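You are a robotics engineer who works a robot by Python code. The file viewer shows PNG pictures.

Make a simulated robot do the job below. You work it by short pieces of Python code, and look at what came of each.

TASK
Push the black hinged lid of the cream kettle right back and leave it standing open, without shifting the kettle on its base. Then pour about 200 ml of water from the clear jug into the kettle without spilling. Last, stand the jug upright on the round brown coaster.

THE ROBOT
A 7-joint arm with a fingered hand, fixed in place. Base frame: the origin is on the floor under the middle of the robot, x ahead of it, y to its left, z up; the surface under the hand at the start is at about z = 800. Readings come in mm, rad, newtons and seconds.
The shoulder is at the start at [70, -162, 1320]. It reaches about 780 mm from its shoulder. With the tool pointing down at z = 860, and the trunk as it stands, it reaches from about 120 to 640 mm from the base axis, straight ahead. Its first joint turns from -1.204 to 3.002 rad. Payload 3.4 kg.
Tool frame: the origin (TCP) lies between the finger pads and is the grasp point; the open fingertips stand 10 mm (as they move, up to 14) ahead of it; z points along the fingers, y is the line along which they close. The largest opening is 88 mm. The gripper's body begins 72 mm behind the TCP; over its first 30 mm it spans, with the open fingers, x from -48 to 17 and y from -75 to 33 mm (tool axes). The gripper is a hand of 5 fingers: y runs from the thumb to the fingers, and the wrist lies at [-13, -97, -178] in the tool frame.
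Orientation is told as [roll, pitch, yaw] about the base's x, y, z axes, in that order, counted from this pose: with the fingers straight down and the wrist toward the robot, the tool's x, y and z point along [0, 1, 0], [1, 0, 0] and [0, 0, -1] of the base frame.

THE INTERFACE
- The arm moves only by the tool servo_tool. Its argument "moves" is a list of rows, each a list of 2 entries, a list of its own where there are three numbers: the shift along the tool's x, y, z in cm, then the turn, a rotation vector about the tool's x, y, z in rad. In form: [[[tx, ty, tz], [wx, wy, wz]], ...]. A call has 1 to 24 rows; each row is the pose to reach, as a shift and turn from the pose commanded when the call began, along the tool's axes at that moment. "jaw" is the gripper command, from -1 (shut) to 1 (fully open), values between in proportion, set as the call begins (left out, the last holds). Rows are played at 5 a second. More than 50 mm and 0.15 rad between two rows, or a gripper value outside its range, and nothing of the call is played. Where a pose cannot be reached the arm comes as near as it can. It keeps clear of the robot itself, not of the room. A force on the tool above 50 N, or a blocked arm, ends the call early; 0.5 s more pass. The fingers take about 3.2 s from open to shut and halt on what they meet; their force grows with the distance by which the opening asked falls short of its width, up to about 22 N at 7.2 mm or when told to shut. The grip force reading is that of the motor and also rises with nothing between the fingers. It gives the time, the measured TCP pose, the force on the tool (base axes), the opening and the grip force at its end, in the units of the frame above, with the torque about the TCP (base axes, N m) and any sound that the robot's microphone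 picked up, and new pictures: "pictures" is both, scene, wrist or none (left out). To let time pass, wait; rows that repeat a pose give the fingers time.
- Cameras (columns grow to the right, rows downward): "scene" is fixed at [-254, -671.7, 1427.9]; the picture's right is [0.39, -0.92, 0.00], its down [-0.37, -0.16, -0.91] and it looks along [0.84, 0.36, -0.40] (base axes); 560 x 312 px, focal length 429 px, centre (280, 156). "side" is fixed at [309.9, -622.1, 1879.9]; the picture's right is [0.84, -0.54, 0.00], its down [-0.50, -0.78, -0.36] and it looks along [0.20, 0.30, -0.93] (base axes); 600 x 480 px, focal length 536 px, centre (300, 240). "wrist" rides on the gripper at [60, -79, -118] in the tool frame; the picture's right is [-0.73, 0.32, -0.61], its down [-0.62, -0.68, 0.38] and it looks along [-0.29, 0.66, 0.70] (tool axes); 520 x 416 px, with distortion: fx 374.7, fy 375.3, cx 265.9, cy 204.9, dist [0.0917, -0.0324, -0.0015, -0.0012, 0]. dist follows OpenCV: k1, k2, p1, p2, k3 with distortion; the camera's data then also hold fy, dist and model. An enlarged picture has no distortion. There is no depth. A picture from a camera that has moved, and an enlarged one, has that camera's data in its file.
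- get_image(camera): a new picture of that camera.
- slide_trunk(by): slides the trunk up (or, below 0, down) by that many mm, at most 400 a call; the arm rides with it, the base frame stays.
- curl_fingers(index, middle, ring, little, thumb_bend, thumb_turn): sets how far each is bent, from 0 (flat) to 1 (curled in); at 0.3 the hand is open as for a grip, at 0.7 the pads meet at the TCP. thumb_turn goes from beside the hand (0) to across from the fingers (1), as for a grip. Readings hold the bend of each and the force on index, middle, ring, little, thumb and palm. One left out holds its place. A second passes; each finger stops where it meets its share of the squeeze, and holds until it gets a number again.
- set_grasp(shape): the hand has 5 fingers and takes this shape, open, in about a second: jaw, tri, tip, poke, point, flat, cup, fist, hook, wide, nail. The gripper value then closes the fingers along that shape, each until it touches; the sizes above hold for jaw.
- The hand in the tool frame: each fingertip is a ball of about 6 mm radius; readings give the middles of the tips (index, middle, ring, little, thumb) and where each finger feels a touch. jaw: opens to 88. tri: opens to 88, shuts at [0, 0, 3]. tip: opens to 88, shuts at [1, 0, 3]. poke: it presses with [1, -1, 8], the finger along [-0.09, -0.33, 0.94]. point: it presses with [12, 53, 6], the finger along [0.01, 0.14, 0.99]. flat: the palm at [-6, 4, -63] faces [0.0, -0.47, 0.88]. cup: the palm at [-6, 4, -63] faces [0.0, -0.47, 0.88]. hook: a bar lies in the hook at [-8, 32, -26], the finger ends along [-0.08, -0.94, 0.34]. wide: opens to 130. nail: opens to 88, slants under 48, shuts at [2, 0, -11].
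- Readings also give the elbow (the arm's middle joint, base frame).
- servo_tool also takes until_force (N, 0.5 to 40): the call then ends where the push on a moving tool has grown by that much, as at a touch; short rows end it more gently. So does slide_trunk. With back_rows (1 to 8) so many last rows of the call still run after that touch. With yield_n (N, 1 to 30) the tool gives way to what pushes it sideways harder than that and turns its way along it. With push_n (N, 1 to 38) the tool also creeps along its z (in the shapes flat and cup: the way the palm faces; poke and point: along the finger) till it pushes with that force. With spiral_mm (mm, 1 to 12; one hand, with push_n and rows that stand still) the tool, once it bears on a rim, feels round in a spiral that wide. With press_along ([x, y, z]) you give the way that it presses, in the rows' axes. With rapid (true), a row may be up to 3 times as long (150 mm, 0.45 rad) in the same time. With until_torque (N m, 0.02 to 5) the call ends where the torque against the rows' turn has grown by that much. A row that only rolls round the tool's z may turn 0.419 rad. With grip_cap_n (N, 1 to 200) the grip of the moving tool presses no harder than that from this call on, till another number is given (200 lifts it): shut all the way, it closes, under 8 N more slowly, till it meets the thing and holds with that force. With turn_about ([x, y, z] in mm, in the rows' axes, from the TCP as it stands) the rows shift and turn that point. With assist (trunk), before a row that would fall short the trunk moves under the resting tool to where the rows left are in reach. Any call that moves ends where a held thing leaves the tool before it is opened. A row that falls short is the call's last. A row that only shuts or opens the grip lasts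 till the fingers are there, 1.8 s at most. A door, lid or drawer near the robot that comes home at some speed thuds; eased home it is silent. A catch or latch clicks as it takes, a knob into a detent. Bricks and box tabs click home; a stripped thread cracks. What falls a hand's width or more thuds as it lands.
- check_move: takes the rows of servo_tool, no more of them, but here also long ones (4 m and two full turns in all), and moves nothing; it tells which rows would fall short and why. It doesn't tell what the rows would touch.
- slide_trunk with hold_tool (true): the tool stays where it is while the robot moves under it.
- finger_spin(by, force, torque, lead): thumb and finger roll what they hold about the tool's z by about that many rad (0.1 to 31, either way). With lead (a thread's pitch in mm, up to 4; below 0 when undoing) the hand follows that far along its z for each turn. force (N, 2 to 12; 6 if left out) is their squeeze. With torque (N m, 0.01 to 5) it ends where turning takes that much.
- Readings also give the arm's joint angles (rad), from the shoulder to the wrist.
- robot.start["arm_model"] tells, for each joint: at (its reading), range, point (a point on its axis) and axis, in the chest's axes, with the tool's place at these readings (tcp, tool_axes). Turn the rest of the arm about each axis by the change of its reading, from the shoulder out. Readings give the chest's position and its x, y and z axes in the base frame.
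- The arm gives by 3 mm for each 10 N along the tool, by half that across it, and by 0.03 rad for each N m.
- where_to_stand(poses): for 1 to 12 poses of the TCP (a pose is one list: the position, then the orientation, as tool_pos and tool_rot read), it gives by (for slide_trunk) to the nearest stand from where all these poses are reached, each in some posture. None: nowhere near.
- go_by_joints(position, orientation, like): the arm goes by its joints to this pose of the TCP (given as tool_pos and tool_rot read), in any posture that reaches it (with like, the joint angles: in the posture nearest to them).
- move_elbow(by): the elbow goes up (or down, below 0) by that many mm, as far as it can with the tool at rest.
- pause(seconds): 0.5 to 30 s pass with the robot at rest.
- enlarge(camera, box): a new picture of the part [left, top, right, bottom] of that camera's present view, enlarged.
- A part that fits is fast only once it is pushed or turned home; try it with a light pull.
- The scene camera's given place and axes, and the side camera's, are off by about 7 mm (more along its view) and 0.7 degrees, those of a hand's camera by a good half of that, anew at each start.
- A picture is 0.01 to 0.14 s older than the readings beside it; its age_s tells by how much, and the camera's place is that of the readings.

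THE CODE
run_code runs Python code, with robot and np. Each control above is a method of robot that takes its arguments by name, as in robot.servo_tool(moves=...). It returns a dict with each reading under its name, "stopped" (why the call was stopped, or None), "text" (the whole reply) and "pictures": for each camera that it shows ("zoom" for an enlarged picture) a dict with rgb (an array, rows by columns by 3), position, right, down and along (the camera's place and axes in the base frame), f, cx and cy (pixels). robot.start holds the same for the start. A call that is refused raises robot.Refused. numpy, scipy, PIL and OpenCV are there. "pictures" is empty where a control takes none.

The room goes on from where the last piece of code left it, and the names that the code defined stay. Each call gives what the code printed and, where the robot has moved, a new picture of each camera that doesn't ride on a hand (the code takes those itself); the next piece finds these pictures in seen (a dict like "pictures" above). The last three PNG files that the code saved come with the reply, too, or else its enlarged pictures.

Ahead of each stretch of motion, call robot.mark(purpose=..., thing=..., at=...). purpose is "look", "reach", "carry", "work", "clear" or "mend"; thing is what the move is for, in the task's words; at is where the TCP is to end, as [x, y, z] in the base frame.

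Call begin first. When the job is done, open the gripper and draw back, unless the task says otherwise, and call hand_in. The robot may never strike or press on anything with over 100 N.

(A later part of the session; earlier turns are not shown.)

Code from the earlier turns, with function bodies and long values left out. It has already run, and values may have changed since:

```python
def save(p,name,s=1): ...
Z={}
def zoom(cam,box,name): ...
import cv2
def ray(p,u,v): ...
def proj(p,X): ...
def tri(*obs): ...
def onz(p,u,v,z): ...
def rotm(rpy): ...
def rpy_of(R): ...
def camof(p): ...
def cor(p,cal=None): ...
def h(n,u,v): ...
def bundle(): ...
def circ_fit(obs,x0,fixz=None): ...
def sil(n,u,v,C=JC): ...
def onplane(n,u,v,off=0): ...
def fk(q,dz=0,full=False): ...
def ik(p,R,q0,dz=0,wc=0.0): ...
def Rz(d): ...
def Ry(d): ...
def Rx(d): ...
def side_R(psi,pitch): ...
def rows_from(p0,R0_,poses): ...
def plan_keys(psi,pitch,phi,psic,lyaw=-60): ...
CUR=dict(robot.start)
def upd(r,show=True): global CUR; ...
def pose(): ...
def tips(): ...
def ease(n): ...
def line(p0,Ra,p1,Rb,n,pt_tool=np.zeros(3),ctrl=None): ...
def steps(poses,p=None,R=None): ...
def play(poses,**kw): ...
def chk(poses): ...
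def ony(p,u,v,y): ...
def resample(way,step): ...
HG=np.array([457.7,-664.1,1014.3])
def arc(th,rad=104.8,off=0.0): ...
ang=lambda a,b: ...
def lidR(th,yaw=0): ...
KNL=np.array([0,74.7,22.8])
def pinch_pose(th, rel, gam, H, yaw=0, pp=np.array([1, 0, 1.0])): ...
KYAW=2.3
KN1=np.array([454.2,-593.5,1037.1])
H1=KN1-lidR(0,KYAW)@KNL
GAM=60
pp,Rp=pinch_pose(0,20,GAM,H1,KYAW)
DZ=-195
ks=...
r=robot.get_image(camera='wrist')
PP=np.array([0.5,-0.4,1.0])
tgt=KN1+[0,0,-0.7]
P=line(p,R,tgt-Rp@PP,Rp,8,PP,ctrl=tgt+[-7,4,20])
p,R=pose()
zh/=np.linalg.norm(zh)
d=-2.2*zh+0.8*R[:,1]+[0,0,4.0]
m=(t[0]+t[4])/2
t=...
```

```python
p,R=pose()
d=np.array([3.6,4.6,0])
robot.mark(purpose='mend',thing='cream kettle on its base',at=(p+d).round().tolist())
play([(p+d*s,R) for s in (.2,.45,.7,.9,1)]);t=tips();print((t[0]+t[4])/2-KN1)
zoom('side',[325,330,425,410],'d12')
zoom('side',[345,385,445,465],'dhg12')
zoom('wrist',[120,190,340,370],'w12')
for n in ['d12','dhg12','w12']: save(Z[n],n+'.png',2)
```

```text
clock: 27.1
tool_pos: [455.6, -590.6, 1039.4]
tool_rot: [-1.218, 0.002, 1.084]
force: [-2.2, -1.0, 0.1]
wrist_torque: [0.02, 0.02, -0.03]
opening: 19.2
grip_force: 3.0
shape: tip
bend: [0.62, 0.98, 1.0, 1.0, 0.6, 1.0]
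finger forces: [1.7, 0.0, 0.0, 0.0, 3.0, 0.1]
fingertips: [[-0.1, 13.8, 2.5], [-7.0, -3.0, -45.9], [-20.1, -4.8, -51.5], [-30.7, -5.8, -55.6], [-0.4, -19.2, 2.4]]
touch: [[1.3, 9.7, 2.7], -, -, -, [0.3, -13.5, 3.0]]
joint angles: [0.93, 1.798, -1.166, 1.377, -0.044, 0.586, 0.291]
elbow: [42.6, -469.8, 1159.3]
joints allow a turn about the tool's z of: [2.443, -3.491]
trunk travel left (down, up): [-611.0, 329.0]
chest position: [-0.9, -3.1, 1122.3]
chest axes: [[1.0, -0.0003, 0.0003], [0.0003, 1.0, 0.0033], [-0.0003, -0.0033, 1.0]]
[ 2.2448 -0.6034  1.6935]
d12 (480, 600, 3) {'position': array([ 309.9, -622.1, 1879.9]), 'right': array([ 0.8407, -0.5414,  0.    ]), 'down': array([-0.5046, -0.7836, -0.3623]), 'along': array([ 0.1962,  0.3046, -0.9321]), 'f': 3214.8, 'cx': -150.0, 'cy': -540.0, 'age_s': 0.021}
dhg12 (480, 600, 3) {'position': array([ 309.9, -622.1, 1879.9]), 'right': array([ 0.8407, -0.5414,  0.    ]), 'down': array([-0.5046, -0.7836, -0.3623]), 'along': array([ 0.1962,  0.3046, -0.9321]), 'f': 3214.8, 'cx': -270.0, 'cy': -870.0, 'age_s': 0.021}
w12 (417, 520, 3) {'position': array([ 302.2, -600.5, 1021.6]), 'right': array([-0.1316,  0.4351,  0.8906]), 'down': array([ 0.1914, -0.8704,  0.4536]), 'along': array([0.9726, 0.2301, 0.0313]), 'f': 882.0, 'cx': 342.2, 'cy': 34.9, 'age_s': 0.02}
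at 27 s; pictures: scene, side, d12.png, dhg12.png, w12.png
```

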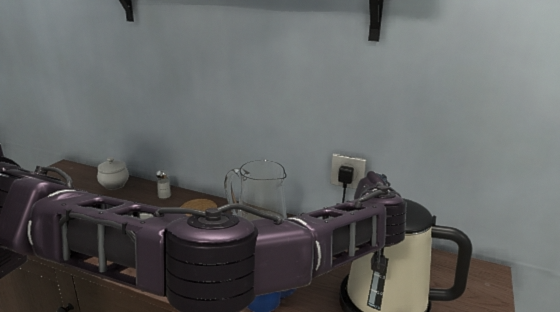

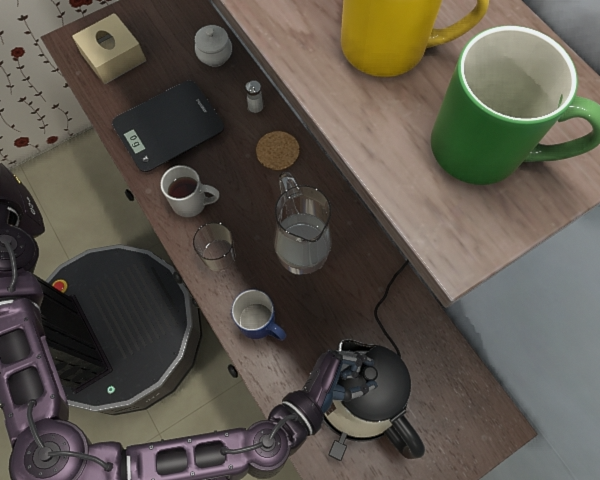

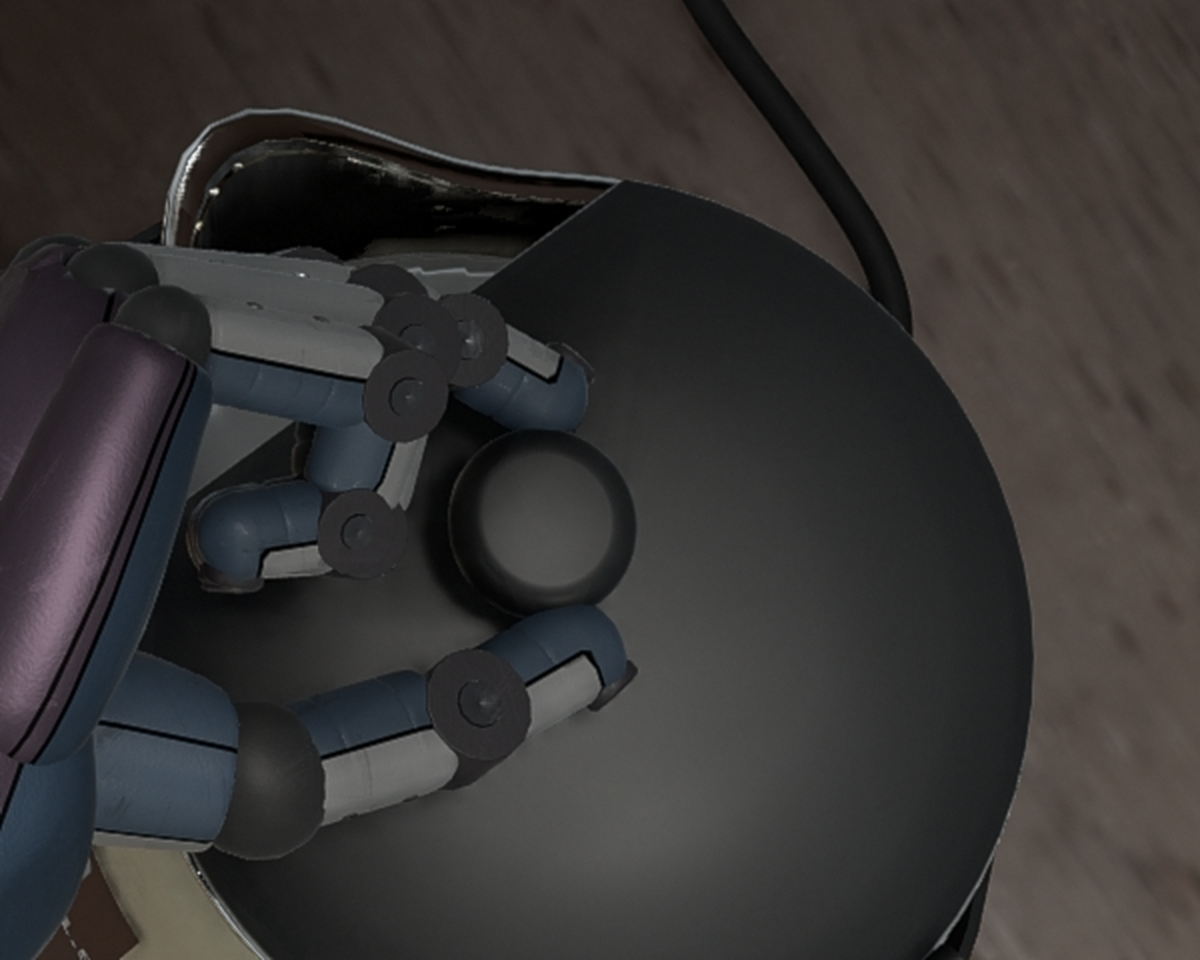

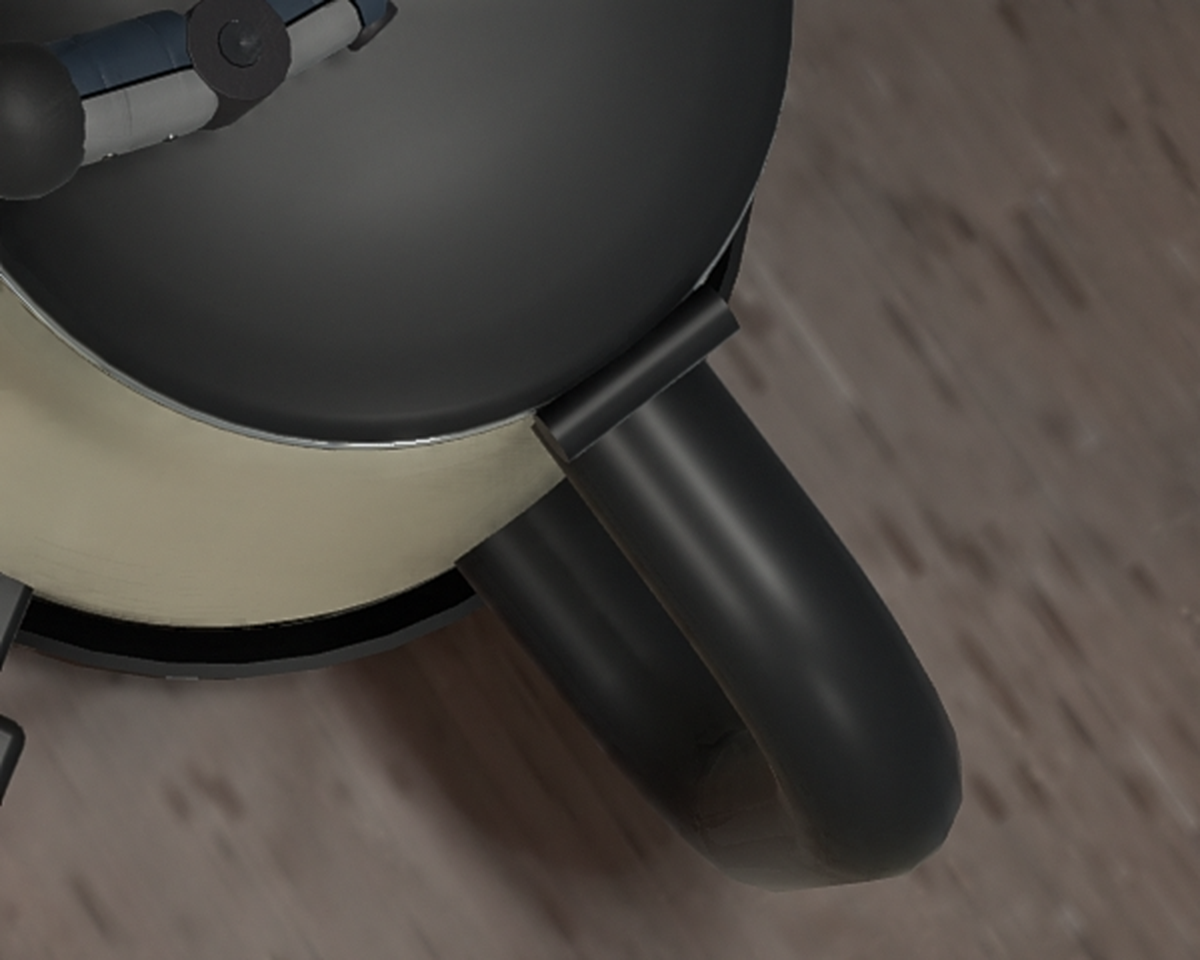

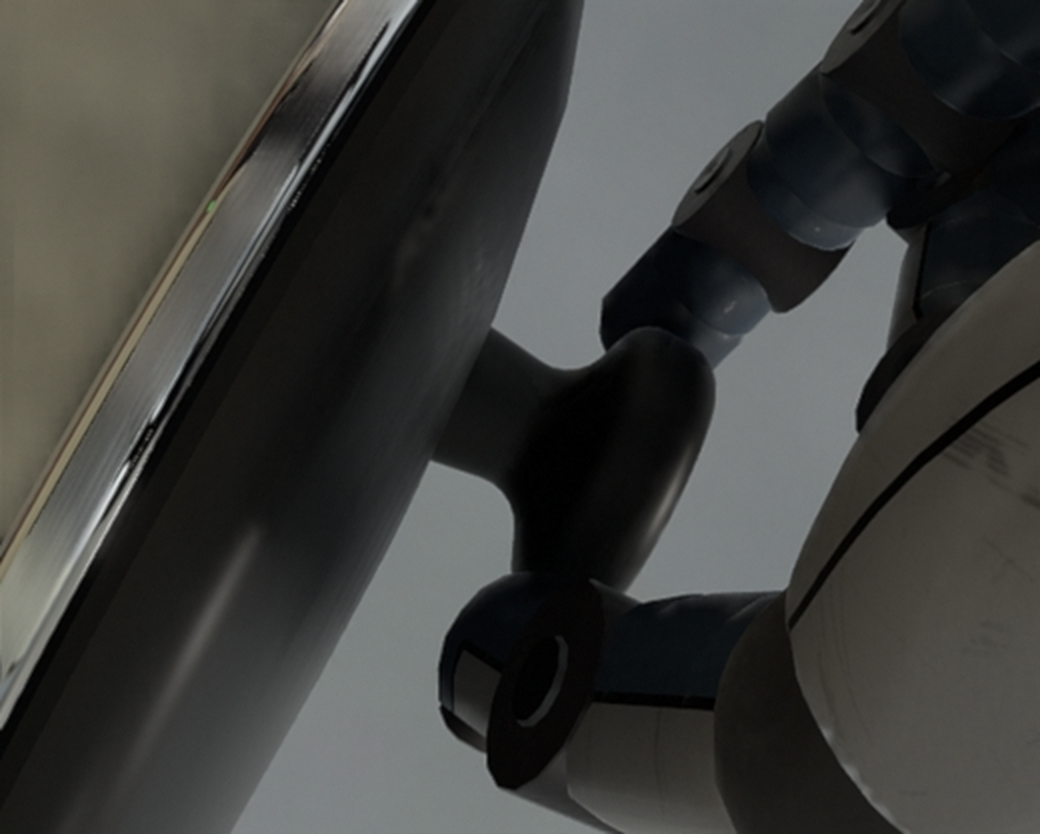

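```python
def kshift(show=False):
    a=cv2.cvtColor(Z['dhg']['rgb'],cv2.COLOR_RGB2GRAY).astype(np.float32)
    z=robot.enlarge(camera='side',box=[345,385,445,465])['pictures']['zoom']
    b=cv2.cvtColor(z['rgb'],cv2.COLOR_RGB2GRAY).astype(np.float32)
    out=[]
    for (u,v,hw,zz) in [(262,198,26,1013),(222,268,14,850),(440,400,36,975)]:
        m=cv2.matchTemplate(b[v-hw-30:v+hw+30,u-hw-30:u+hw+30],a[v-hw:v+hw,u-hw:u+hw],cv2.TM_CCOEFF_NORMED)
        _,sc,_,l=cv2.minMaxLoc(m);du,dv=l[0]-30,l[1]-30
        out.append((onz(cor('dhg'),u+du,v+dv,zz)-onz(cor('dhg'),u,v,zz))[:2]);print('shift',out[-1],round(sc,2))
    if show: save(z,'ks.png',2)
    return out
kshift()
p,R=pose()
d=np.array([2.6,3.5,-0.5])
play([(p+d*s,R) for s in (0,0,.15,.35,.55,.75,.9,1,1)],jaw=-1,grip_cap_n=12);t=tips();print((t[0]+t[4])/2-KN1)
kshift()
zoom('side',[325,330,425,410],'d13')
zoom('wrist',[120,190,340,370],'w13')
for n in ['d13','w13']: save(Z[n],n+'.png',2)
```

```text
shift [-0.8 -4.4] 0.98
shift [-0.1 -4.3] 0.99
shift [ 1.7 -3.8] 0.99
clock: 29.0
tool_pos: [457.9, -586.9, 1038.8]
tool_rot: [-1.221, 0.002, 1.083]
force: [-1.3, -3.6, 1.6]
wrist_torque: [-0.02, 0.0, -0.04]
opening: 18.0
grip_force: 12.4
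shape: tip
bend: [0.65, 1.0, 1.0, 1.0, 0.6, 1.0]
finger forces: [9.4, 0.0, 0.1, 0.0, 12.2, 0.0]
fingertips: [[0.7, 11.9, 3.9], [-6.6, -1.9, -48.9], [-21.9, -3.9, -54.1], [-31.5, -4.7, -59.1], [-1.1, -18.2, 2.9]]
touch: [[2.9, 9.0, 2.0], -, -, -, [0.6, -15.0, 3.4]]
joint angles: [0.929, 1.798, -1.162, 1.398, -0.045, 0.564, 0.293]
elbow: [42.6, -469.8, 1159.3]
joints allow a turn about the tool's z of: [2.443, -3.491]
trunk travel left (down, up): [-611.0, 329.0]
chest position: [-1.2, -3.3, 1122.3]
chest axes: [[1.0, 0.0, 0.0007], [0.0, 1.0, 0.0035], [-0.0007, -0.0035, 1.0]]
[5.1049 2.2865 0.729 ]
shift [ 1.3 -1.1] 0.98
shift [ 2.2 -1.1] 0.99
shift [ 4.3 -0.5] 0.98
d13 (480, 600, 3) {'position': array([ 309.9, -622.1, 1879.9]), 'right': array([ 0.8407, -0.5414,  0.    ]), 'down': array([-0.5046, -0.7836, -0.3623]), 'along': array([ 0.1962,  0.3046, -0.9321]), 'f': 3214.8, 'cx': -150.0, 'cy': -540.0, 'age_s': 0.027}
w13 (417, 520, 3) {'position': array([ 303.3, -595.5, 1023.1]), 'right': array([-0.1311,  0.4359,  0.8904]), 'down': array([ 0.1865, -0.8713,  0.4539]), 'along': array([0.9737, 0.2256, 0.033 ]), 'f': 882.0, 'cx': 342.2, 'cy': 34.9, 'age_s': 0.025}
at 29 s; pictures: scene, side, d13.png, w13.png
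```

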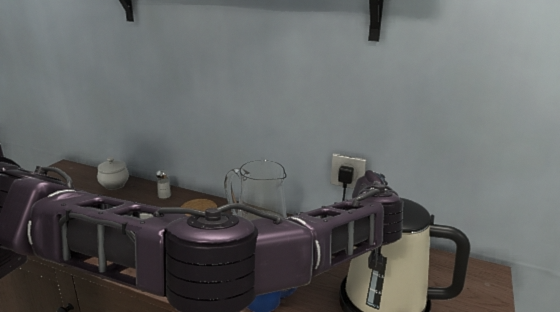

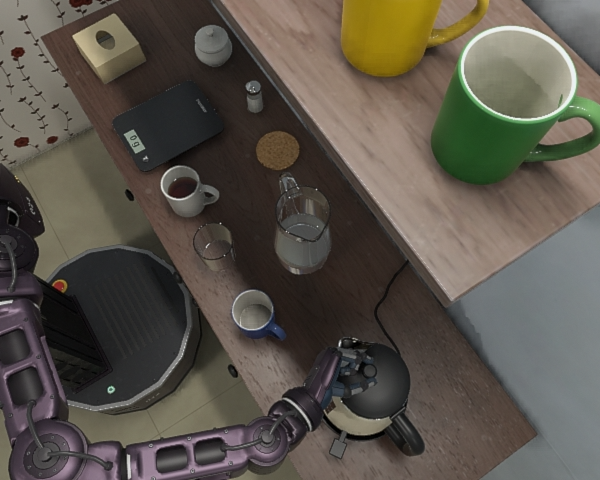

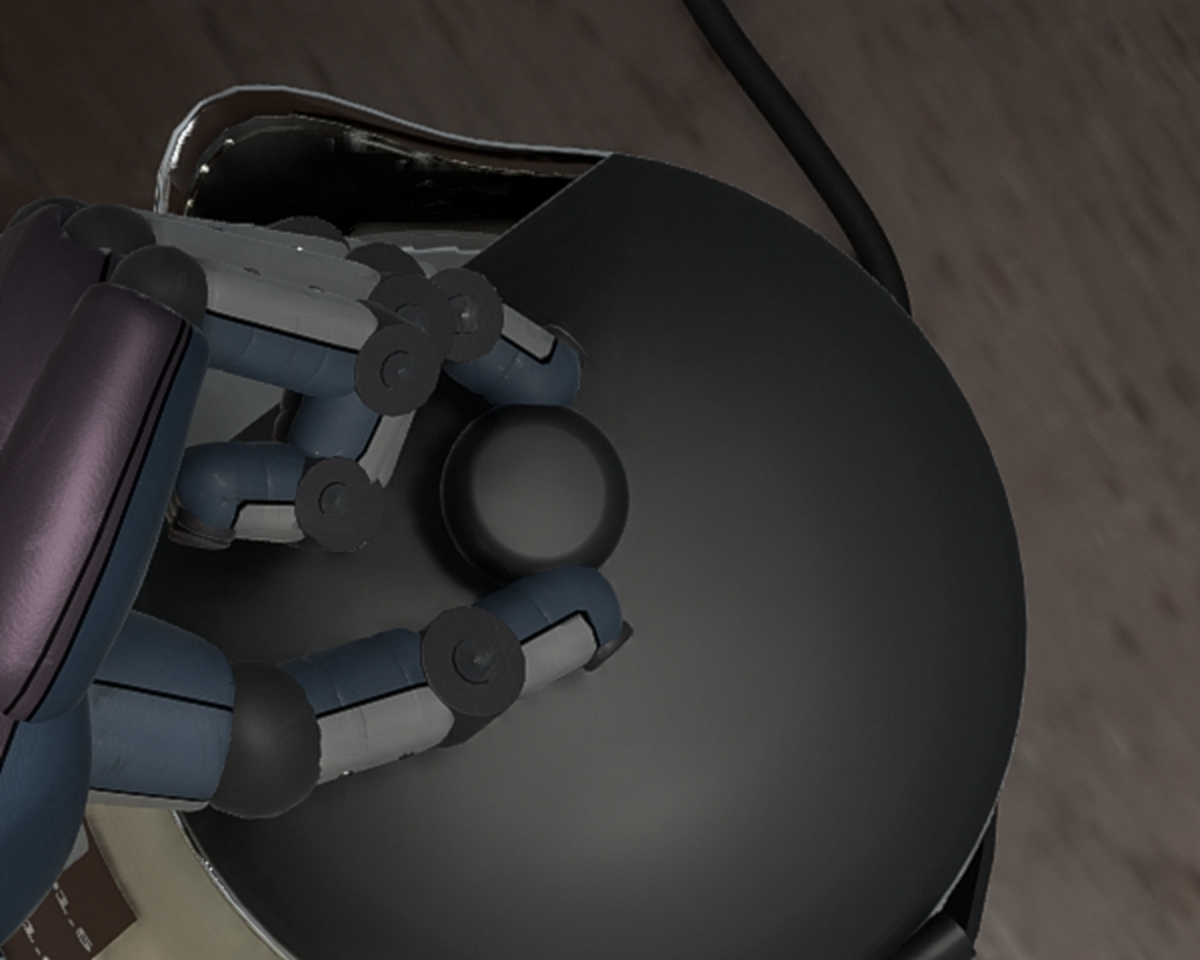

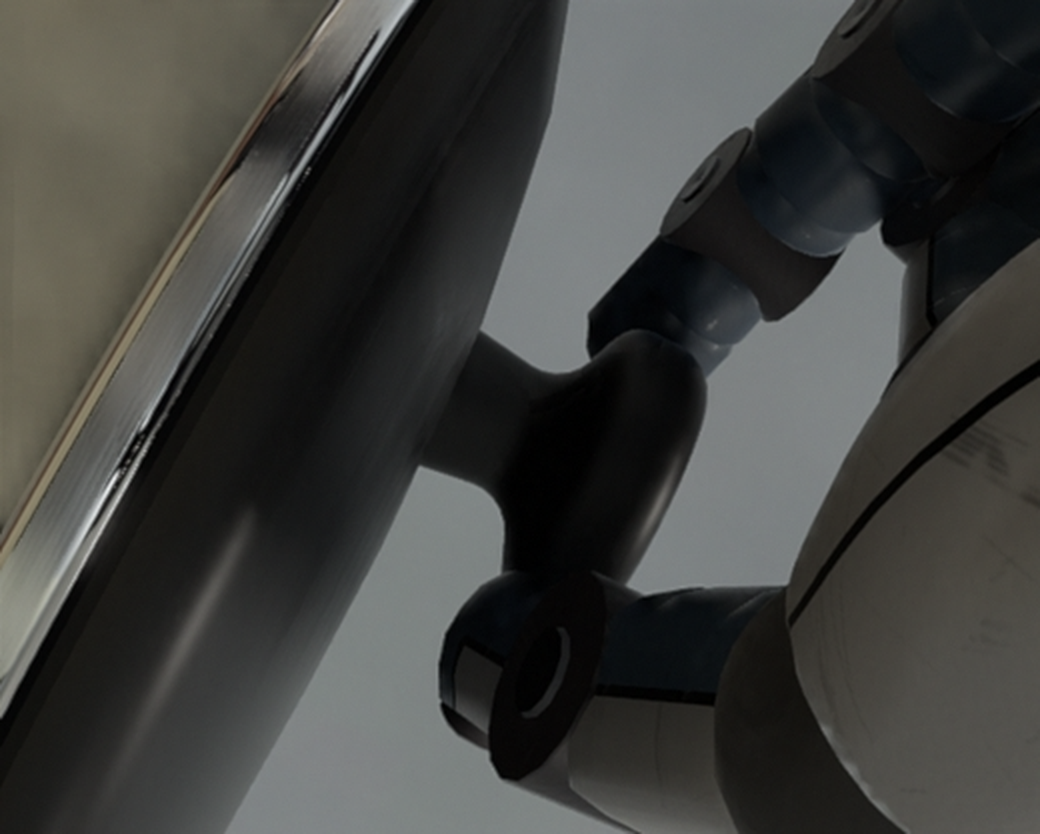

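```python
KN2=onz(cor('d13'),535/2,498/2,1037.1);print(KN2)
r=robot.get_image(camera='wrist');Z['w14']=r['pictures']['wrist']
a=np.clip((Z['w14']['rgb']/255.)**0.6*255,0,255).astype(np.uint8);save(a,'w14.png',2)
zoom('side',[295,330,395,410],'d14');save(Z['d14'],'d14.png',2)
p,R=pose()
for z in (1045,1050,1055,1060):
    X=onz(cor('d13'),262/2,740/2,z);print(z,(R.T@(X-p)).round(1),proj(cor('w14'),X)*2)
```

```text
[ 455.5 -590.3 1037.1]
d14 (480, 600, 3) {'position': array([ 309.9, -622.1, 1879.9]), 'right': array([ 0.8407, -0.5414,  0.    ]), 'down': array([-0.5046, -0.7836, -0.3623]), 'along': array([ 0.1962,  0.3046, -0.9321]), 'f': 3214.8, 'cx': 30.0, 'cy': -540.0, 'age_s': 0.027}
1045 [  7.9 -31.8 -39.5] [[559.8793 668.7648]]
1050 [  3.3 -32.1 -41.6] [[595.3826 688.1007]]
1055 [ -1.2 -32.6 -43.7] [[631.0576 708.5779]]
1060 [ -5.8 -33.1 -45.9] [[667.289  729.4635]]
at 29 s; pictures: w14.png, d14.png
```

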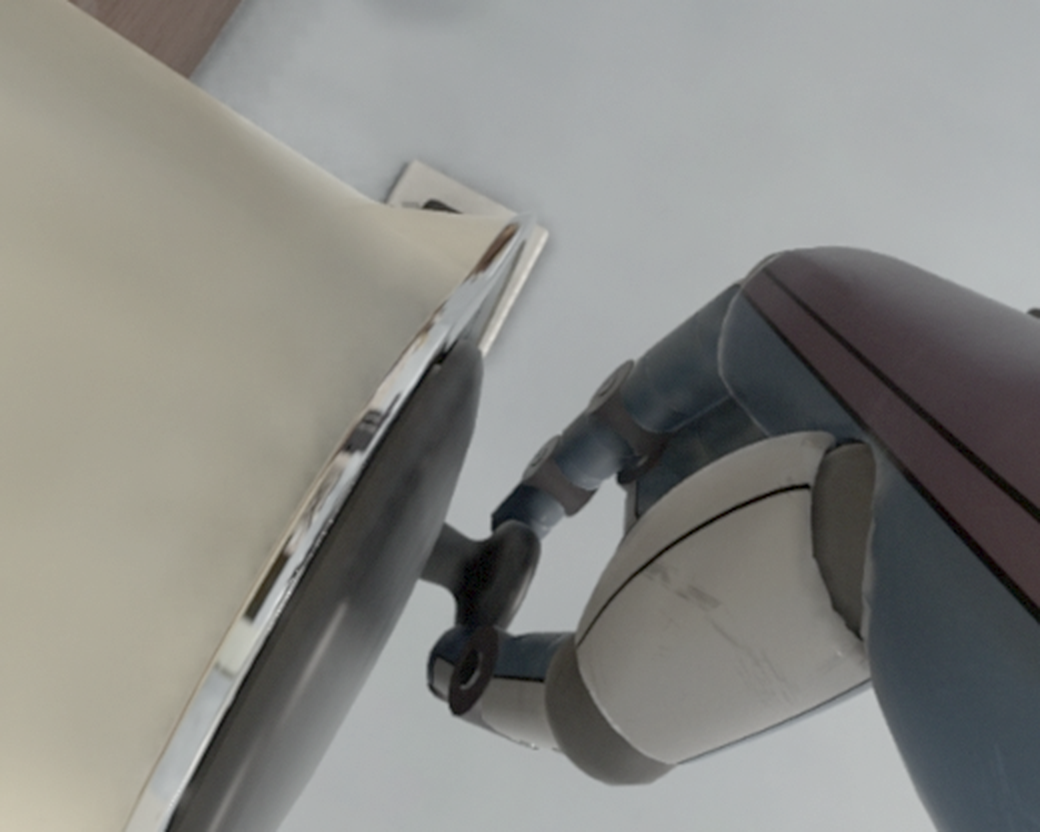

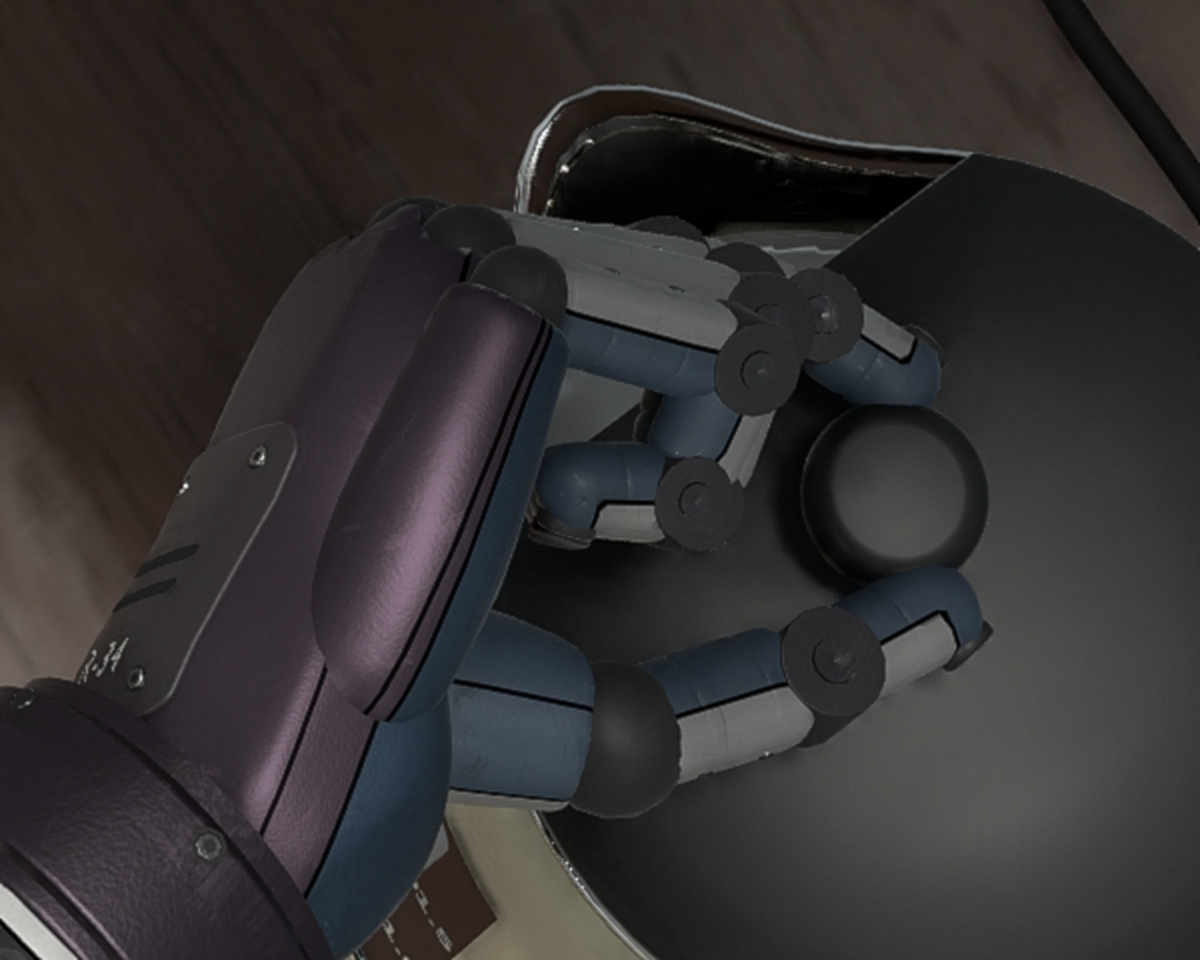

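```python
p,R=pose()
REL=-4
Rn=pinch_pose(0,REL,GAM,HG,KYAW)[1]
PP=np.array([0.3,-0.6,2.0])
tgt=KN2+[0,0,-1.6]
print(p+R@PP-tgt)
P=[(p,R)]+line(p,R,tgt-Rn@PP,Rn,7,PP)
H2=KN2-lidR(0,KYAW)@KNL
def swing(p,R,th,drel=0,PP=PP):
    M=Rz(KYAW)@Rx(th)@Rz(-KYAW)
    c=H2+M@(p+R@PP-H2);R2=M@R@Ry(drel)
    return c-R2@PP,R2
print('rel sign',(Rn@Ry(2))[:,2],Rn[:,2])
if chk(P+[swing(*P[-1],t,-2) for t in (30,60,80,90,95)]):
    robot.mark(purpose='reach',thing='knob of the black hinged lid',at=P[-1][0].round().tolist())
    play(P,jaw=-0.25);t=tips();print((t[0]+t[4])/2-KN2)
    zoom('side',[325,330,425,410],'d15')
    zoom('wrist',[120,150,380,370],'w15')
    for n in ['d15','w15']: save(Z[n],n+'.png',2);print(proj(cor(n),[tips()[0],tips()[4],KN2])*2)
```

```text
[3.6868 2.0359 2.334 ]
rel sign [ 0.8849 -0.4646  0.0349] [ 0.8832 -0.4637  0.0698]
every row is in reach
fingertips at the last pose, as now bent (base frame): [[469.0, -691.0, 1097.0], [416.0, -697.0, 1111.0], [410.0, -711.0, 1111.0], [405.0, -720.0, 1112.0], [453.0, -690.0, 1071.0]]
clock: 31.6
tool_pos: [455.1, -587.8, 1035.2]
tool_rot: [-1.64, -0.004, 1.096]
force: [0.9, -1.0, 0.6]
wrist_torque: [-0.01, -0.03, 0.01]
opening: 34.6
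grip_force: 0.1
shape: tip
bend: [0.55, 0.93, 0.95, 0.96, 0.54, 1.0]
finger forces: [0.0, 0.1, 0.0, 0.0, 0.0, 0.1]
fingertips: [[-0.1, 22.6, 3.0], [-6.4, -3.1, -40.0], [-21.2, -5.3, -47.2], [-30.4, -6.6, -52.0], [0.3, -22.7, 1.5]]
joint angles: [1.412, 1.773, -1.773, 1.407, 0.668, 0.679, -0.7]
elbow: [31.6, -470.9, 1121.4]
joints allow a turn about the tool's z of: [1.222, -3.142]
trunk travel left (down, up): [-611.0, 329.0]
chest position: [-0.8, -2.6, 1122.3]
chest axes: [[1.0, 0.0, 0.0002], [0.0, 1.0, 0.0028], [-0.0002, -0.0028, 1.0]]
[ 1.5795  1.426  -1.8444]
d15 (480, 600, 3) {'position': array([ 309.9, -622.1, 1879.9]), 'right': array([ 0.8407, -0.5414,  0.    ]), 'down': array([-0.5046, -0.7836, -0.3623]), 'along': array([ 0.1962,  0.3046, -0.9321]), 'f': 3214.8, 'cx': -150.0, 'cy': -540.0, 'age_s': 0.035}
w15 (417, 520, 3) {'position': array([ 318.7, -605.7,  966.1]), 'right': array([-0.4345,  0.5855,  0.6844]), 'down': array([-0.0119, -0.7635,  0.6457]), 'along': array([0.9006, 0.2725, 0.3387]), 'f': 720.1, 'cx': 289.3, 'cy': 104.9, 'age_s': 0.033}
[[517.8037 306.7057]
 [556.7219 664.2729]
 [535.22   498.1273]]
[[598.7091 369.9133]
 [448.9065 736.8697]
 [542.3019 559.479 ]]
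at 32 s; pictures: scene, side, d15.png, w15.png
```

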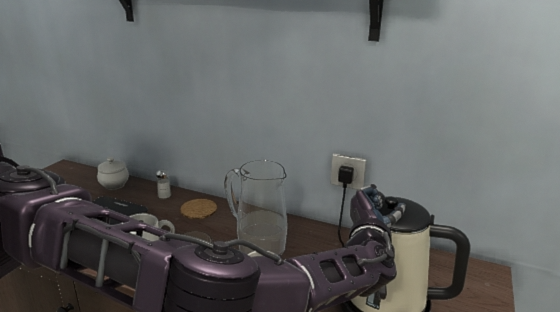

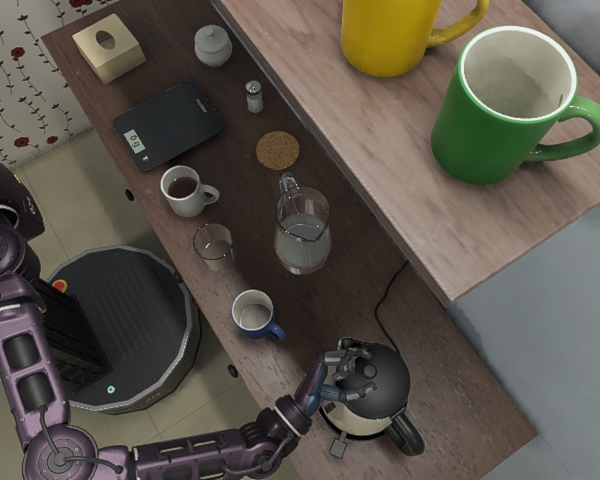

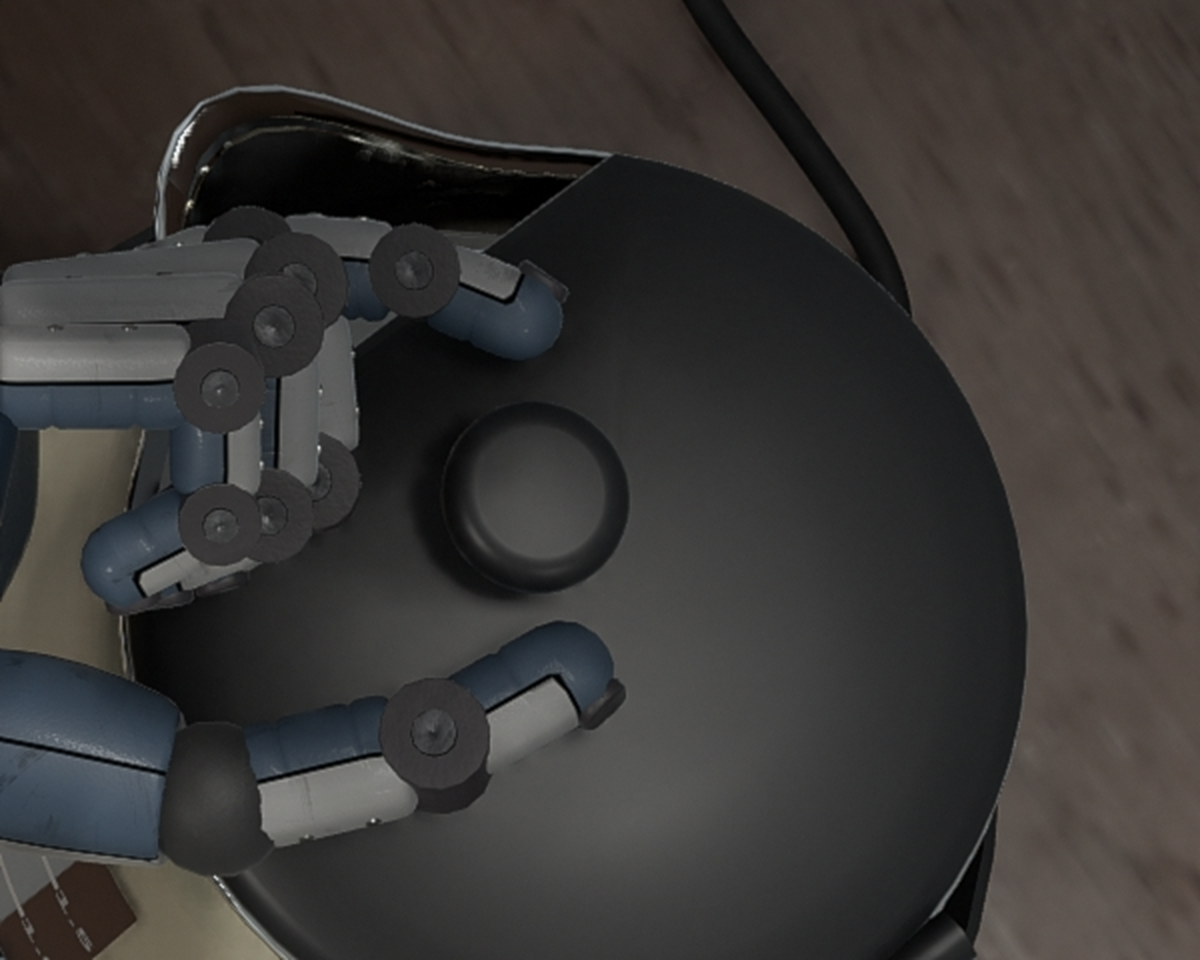

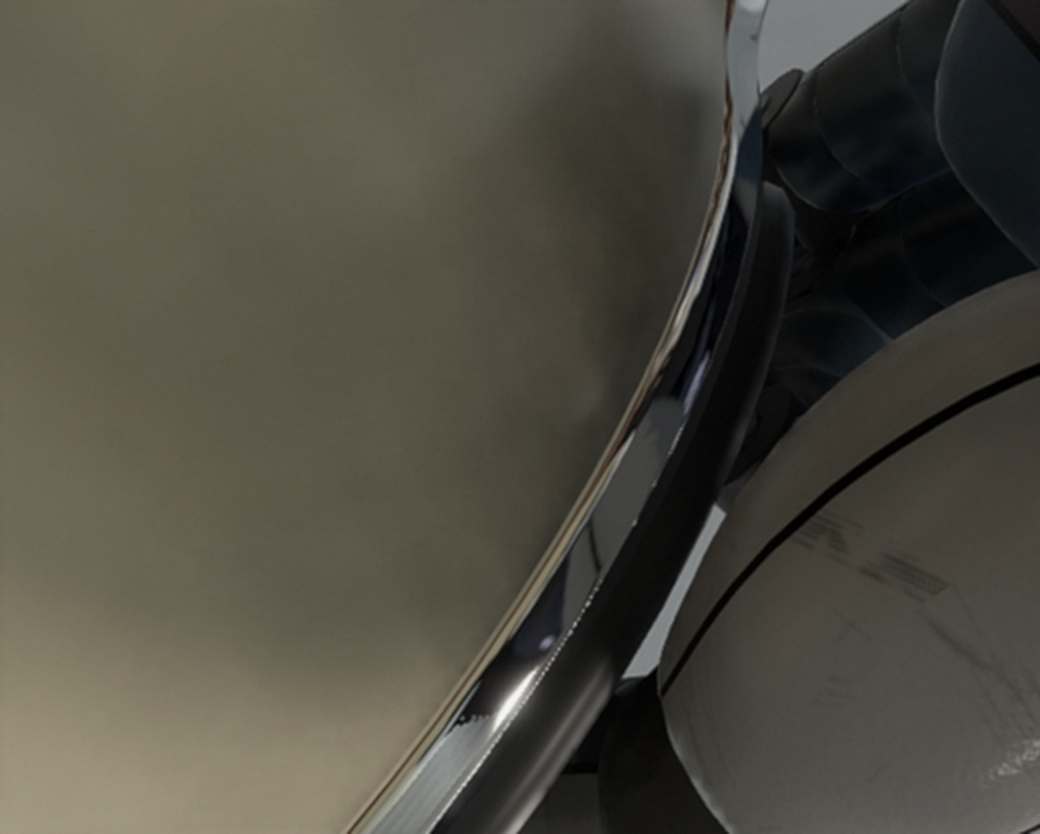

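```python
p,R=pose()
upd(robot.servo_tool(moves=[[[0,-0.05,0],[0,0,0]]],jaw=-1,grip_cap_n=8))
if CUR['grip_force']<4:
    upd(robot.servo_tool(moves=[[[0,0,0],[0,0,0]]],jaw=-1))
p,R=pose();PG,RG=p.copy(),R.copy()
if 15<CUR['opening']<26:
    robot.mark(purpose='work',thing='black hinged lid of the cream kettle',at=swing(PG,RG,95)[0].round().tolist())
    play([swing(PG,RG,t) for t in (0.7,2,4,7,10.5,14.5,19,23.5,28,31.5,34,35)])
    kshift()
zoom('side',[305,330,435,434],'d16')
zoom('scene',[330,150,480,250],'s16')
zoom('wrist',[60,100,420,400],'w16')
for n in ['d16','s16','w16']: save(Z[n],n+'.png',2)
```

```text
clock: 33.1
tool_pos: [454.7, -587.8, 1035.5]
tool_rot: [-1.636, -0.005, 1.095]
force: [-0.1, -0.3, -0.2]
wrist_torque: [0.0, -0.01, -0.02]
opening: 20.0
grip_force: 3.3
shape: tip
bend: [0.62, 0.96, 0.98, 0.99, 0.6, 1.0]
finger forces: [4.3, 0.0, 0.1, 0.0, 4.9, 0.0]
fingertips: [[0.6, 14.3, 3.3], [-6.7, -2.5, -43.6], [-20.9, -5.5, -50.1], [-30.5, -6.9, -55.2], [0.0, -18.0, 2.3]]
touch: [[0.2, 10.8, 3.0], -, -, -, [-1.1, -12.9, 2.3]]
joint angles: [1.412, 1.777, -1.772, 1.412, 0.667, 0.675, -0.698]
elbow: [34.1, -469.5, 1122.8]
joints allow a turn about the tool's z of: [1.222, -3.142]
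trunk travel left (down, up): [-611.0, 329.0]
chest position: [-0.8, -2.8, 1122.3]
chest axes: [[1.0, -0.0001, 0.0003], [0.0001, 1.0, 0.003], [-0.0003, -0.003, 1.0]]
clock: 33.5
tool_pos: [454.7, -587.7, 1035.7]
tool_rot: [-1.636, -0.005, 1.095]
force: [0.4, -0.7, 0.6]
mean force: [-0.03, -1.0, -0.06]
wrist_torque: [0.02, 0.01, -0.04]
opening: 20.4
grip_force: 3.2
shape: tip
bend: [0.62, 0.98, 1.0, 1.0, 0.6, 1.0]
finger forces: [2.9, 0.0, 0.0, 0.0, 3.2, 0.0]
fingertips: [[1.1, 15.1, 3.4], [-6.6, -2.7, -47.0], [-21.2, -5.3, -52.2], [-30.3, -6.1, -55.6], [0.0, -18.0, 2.3]]
touch: [[0.1, 11.8, 3.5], -, -, -, [0.0, -13.5, 2.2]]
joint angles: [1.412, 1.777, -1.772, 1.414, 0.667, 0.675, -0.698]
elbow: [34.1, -469.5, 1122.8]
joints allow a turn about the tool's z of: [1.222, -3.142]
trunk travel left (down, up): [-611.0, 329.0]
chest position: [-0.8, -2.7, 1122.3]
chest axes: [[1.0, 0.0, 0.0002], [0.0, 1.0, 0.003], [-0.0002, -0.003, 1.0]]
clock: 36.8
tool_pos: [455.2, -613.5, 1076.4]
tool_rot: [-1.299, -0.522, 1.0]
force: [-2.7, -0.6, -0.6]
wrist_torque: [-0.02, 0.04, -0.04]
opening: 20.4
grip_force: 3.6
shape: tip
bend: [0.62, 0.98, 1.0, 1.0, 0.6, 1.0]
finger forces: [2.6, 0.0, 0.0, 0.0, 3.7, 0.0]
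fingertips: [[0.2, 15.1, 2.9], [-6.6, -2.7, -47.0], [-21.2, -5.3, -52.2], [-31.0, -6.6, -57.2], [0.0, -18.0, 2.3]]
touch: [[0.7, 11.1, 3.2], -, -, -, [0.1, -13.1, 2.4]]
joint angles: [1.283, 1.761, -1.529, 1.286, 0.593, 0.682, 0.065]
elbow: [40.4, -469.7, 1134.8]
joints allow a turn about the tool's z of: [2.094, -3.491]
trunk travel left (down, up): [-611.0, 329.0]
chest position: [-1.1, -2.7, 1122.3]
chest axes: [[1.0, -0.0001, 0.0005], [0.0001, 1.0, 0.003], [-0.0005, -0.003, 1.0]]
shift [ 1.5 -1.8] 0.81
shift [ 2.2 -1.1] 0.99
shift [ 4.3 -0.5] 0.98
d16 (480, 600, 3) {'position': array([ 309.9, -622.1, 1879.9]), 'right': array([ 0.8407, -0.5414,  0.    ]), 'down': array([-0.5046, -0.7836, -0.3623]), 'along': array([ 0.1962,  0.3046, -0.9321]), 'f': 2472.9, 'cx': -23.1, 'cy': -415.4, 'age_s': 0.033}
s16 (312, 560, 3) {'position': array([-254. , -671.7, 1427.9]), 'right': array([ 0.3907, -0.9205,  0.    ]), 'down': array([-0.3717, -0.1578, -0.9148]), 'along': array([ 0.8421,  0.3574, -0.4038]), 'f': 1337.3, 'cx': -110.0, 'cy': 18.7, 'age_s': 0.017}
w16 (417, 520, 3) {'position': array([ 317.1, -590.7, 1012.7]), 'right': array([-0.4098,  0.085 ,  0.9082]), 'down': array([-0.0025, -0.9958,  0.092 ]), 'along': array([0.9121, 0.0354, 0.4082]), 'f': 530.4, 'cx': 294.2, 'cy': 146.9, 'age_s': 0.032}
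at 37 s; pictures: scene, side, d16.png, s16.png, w16.png
```

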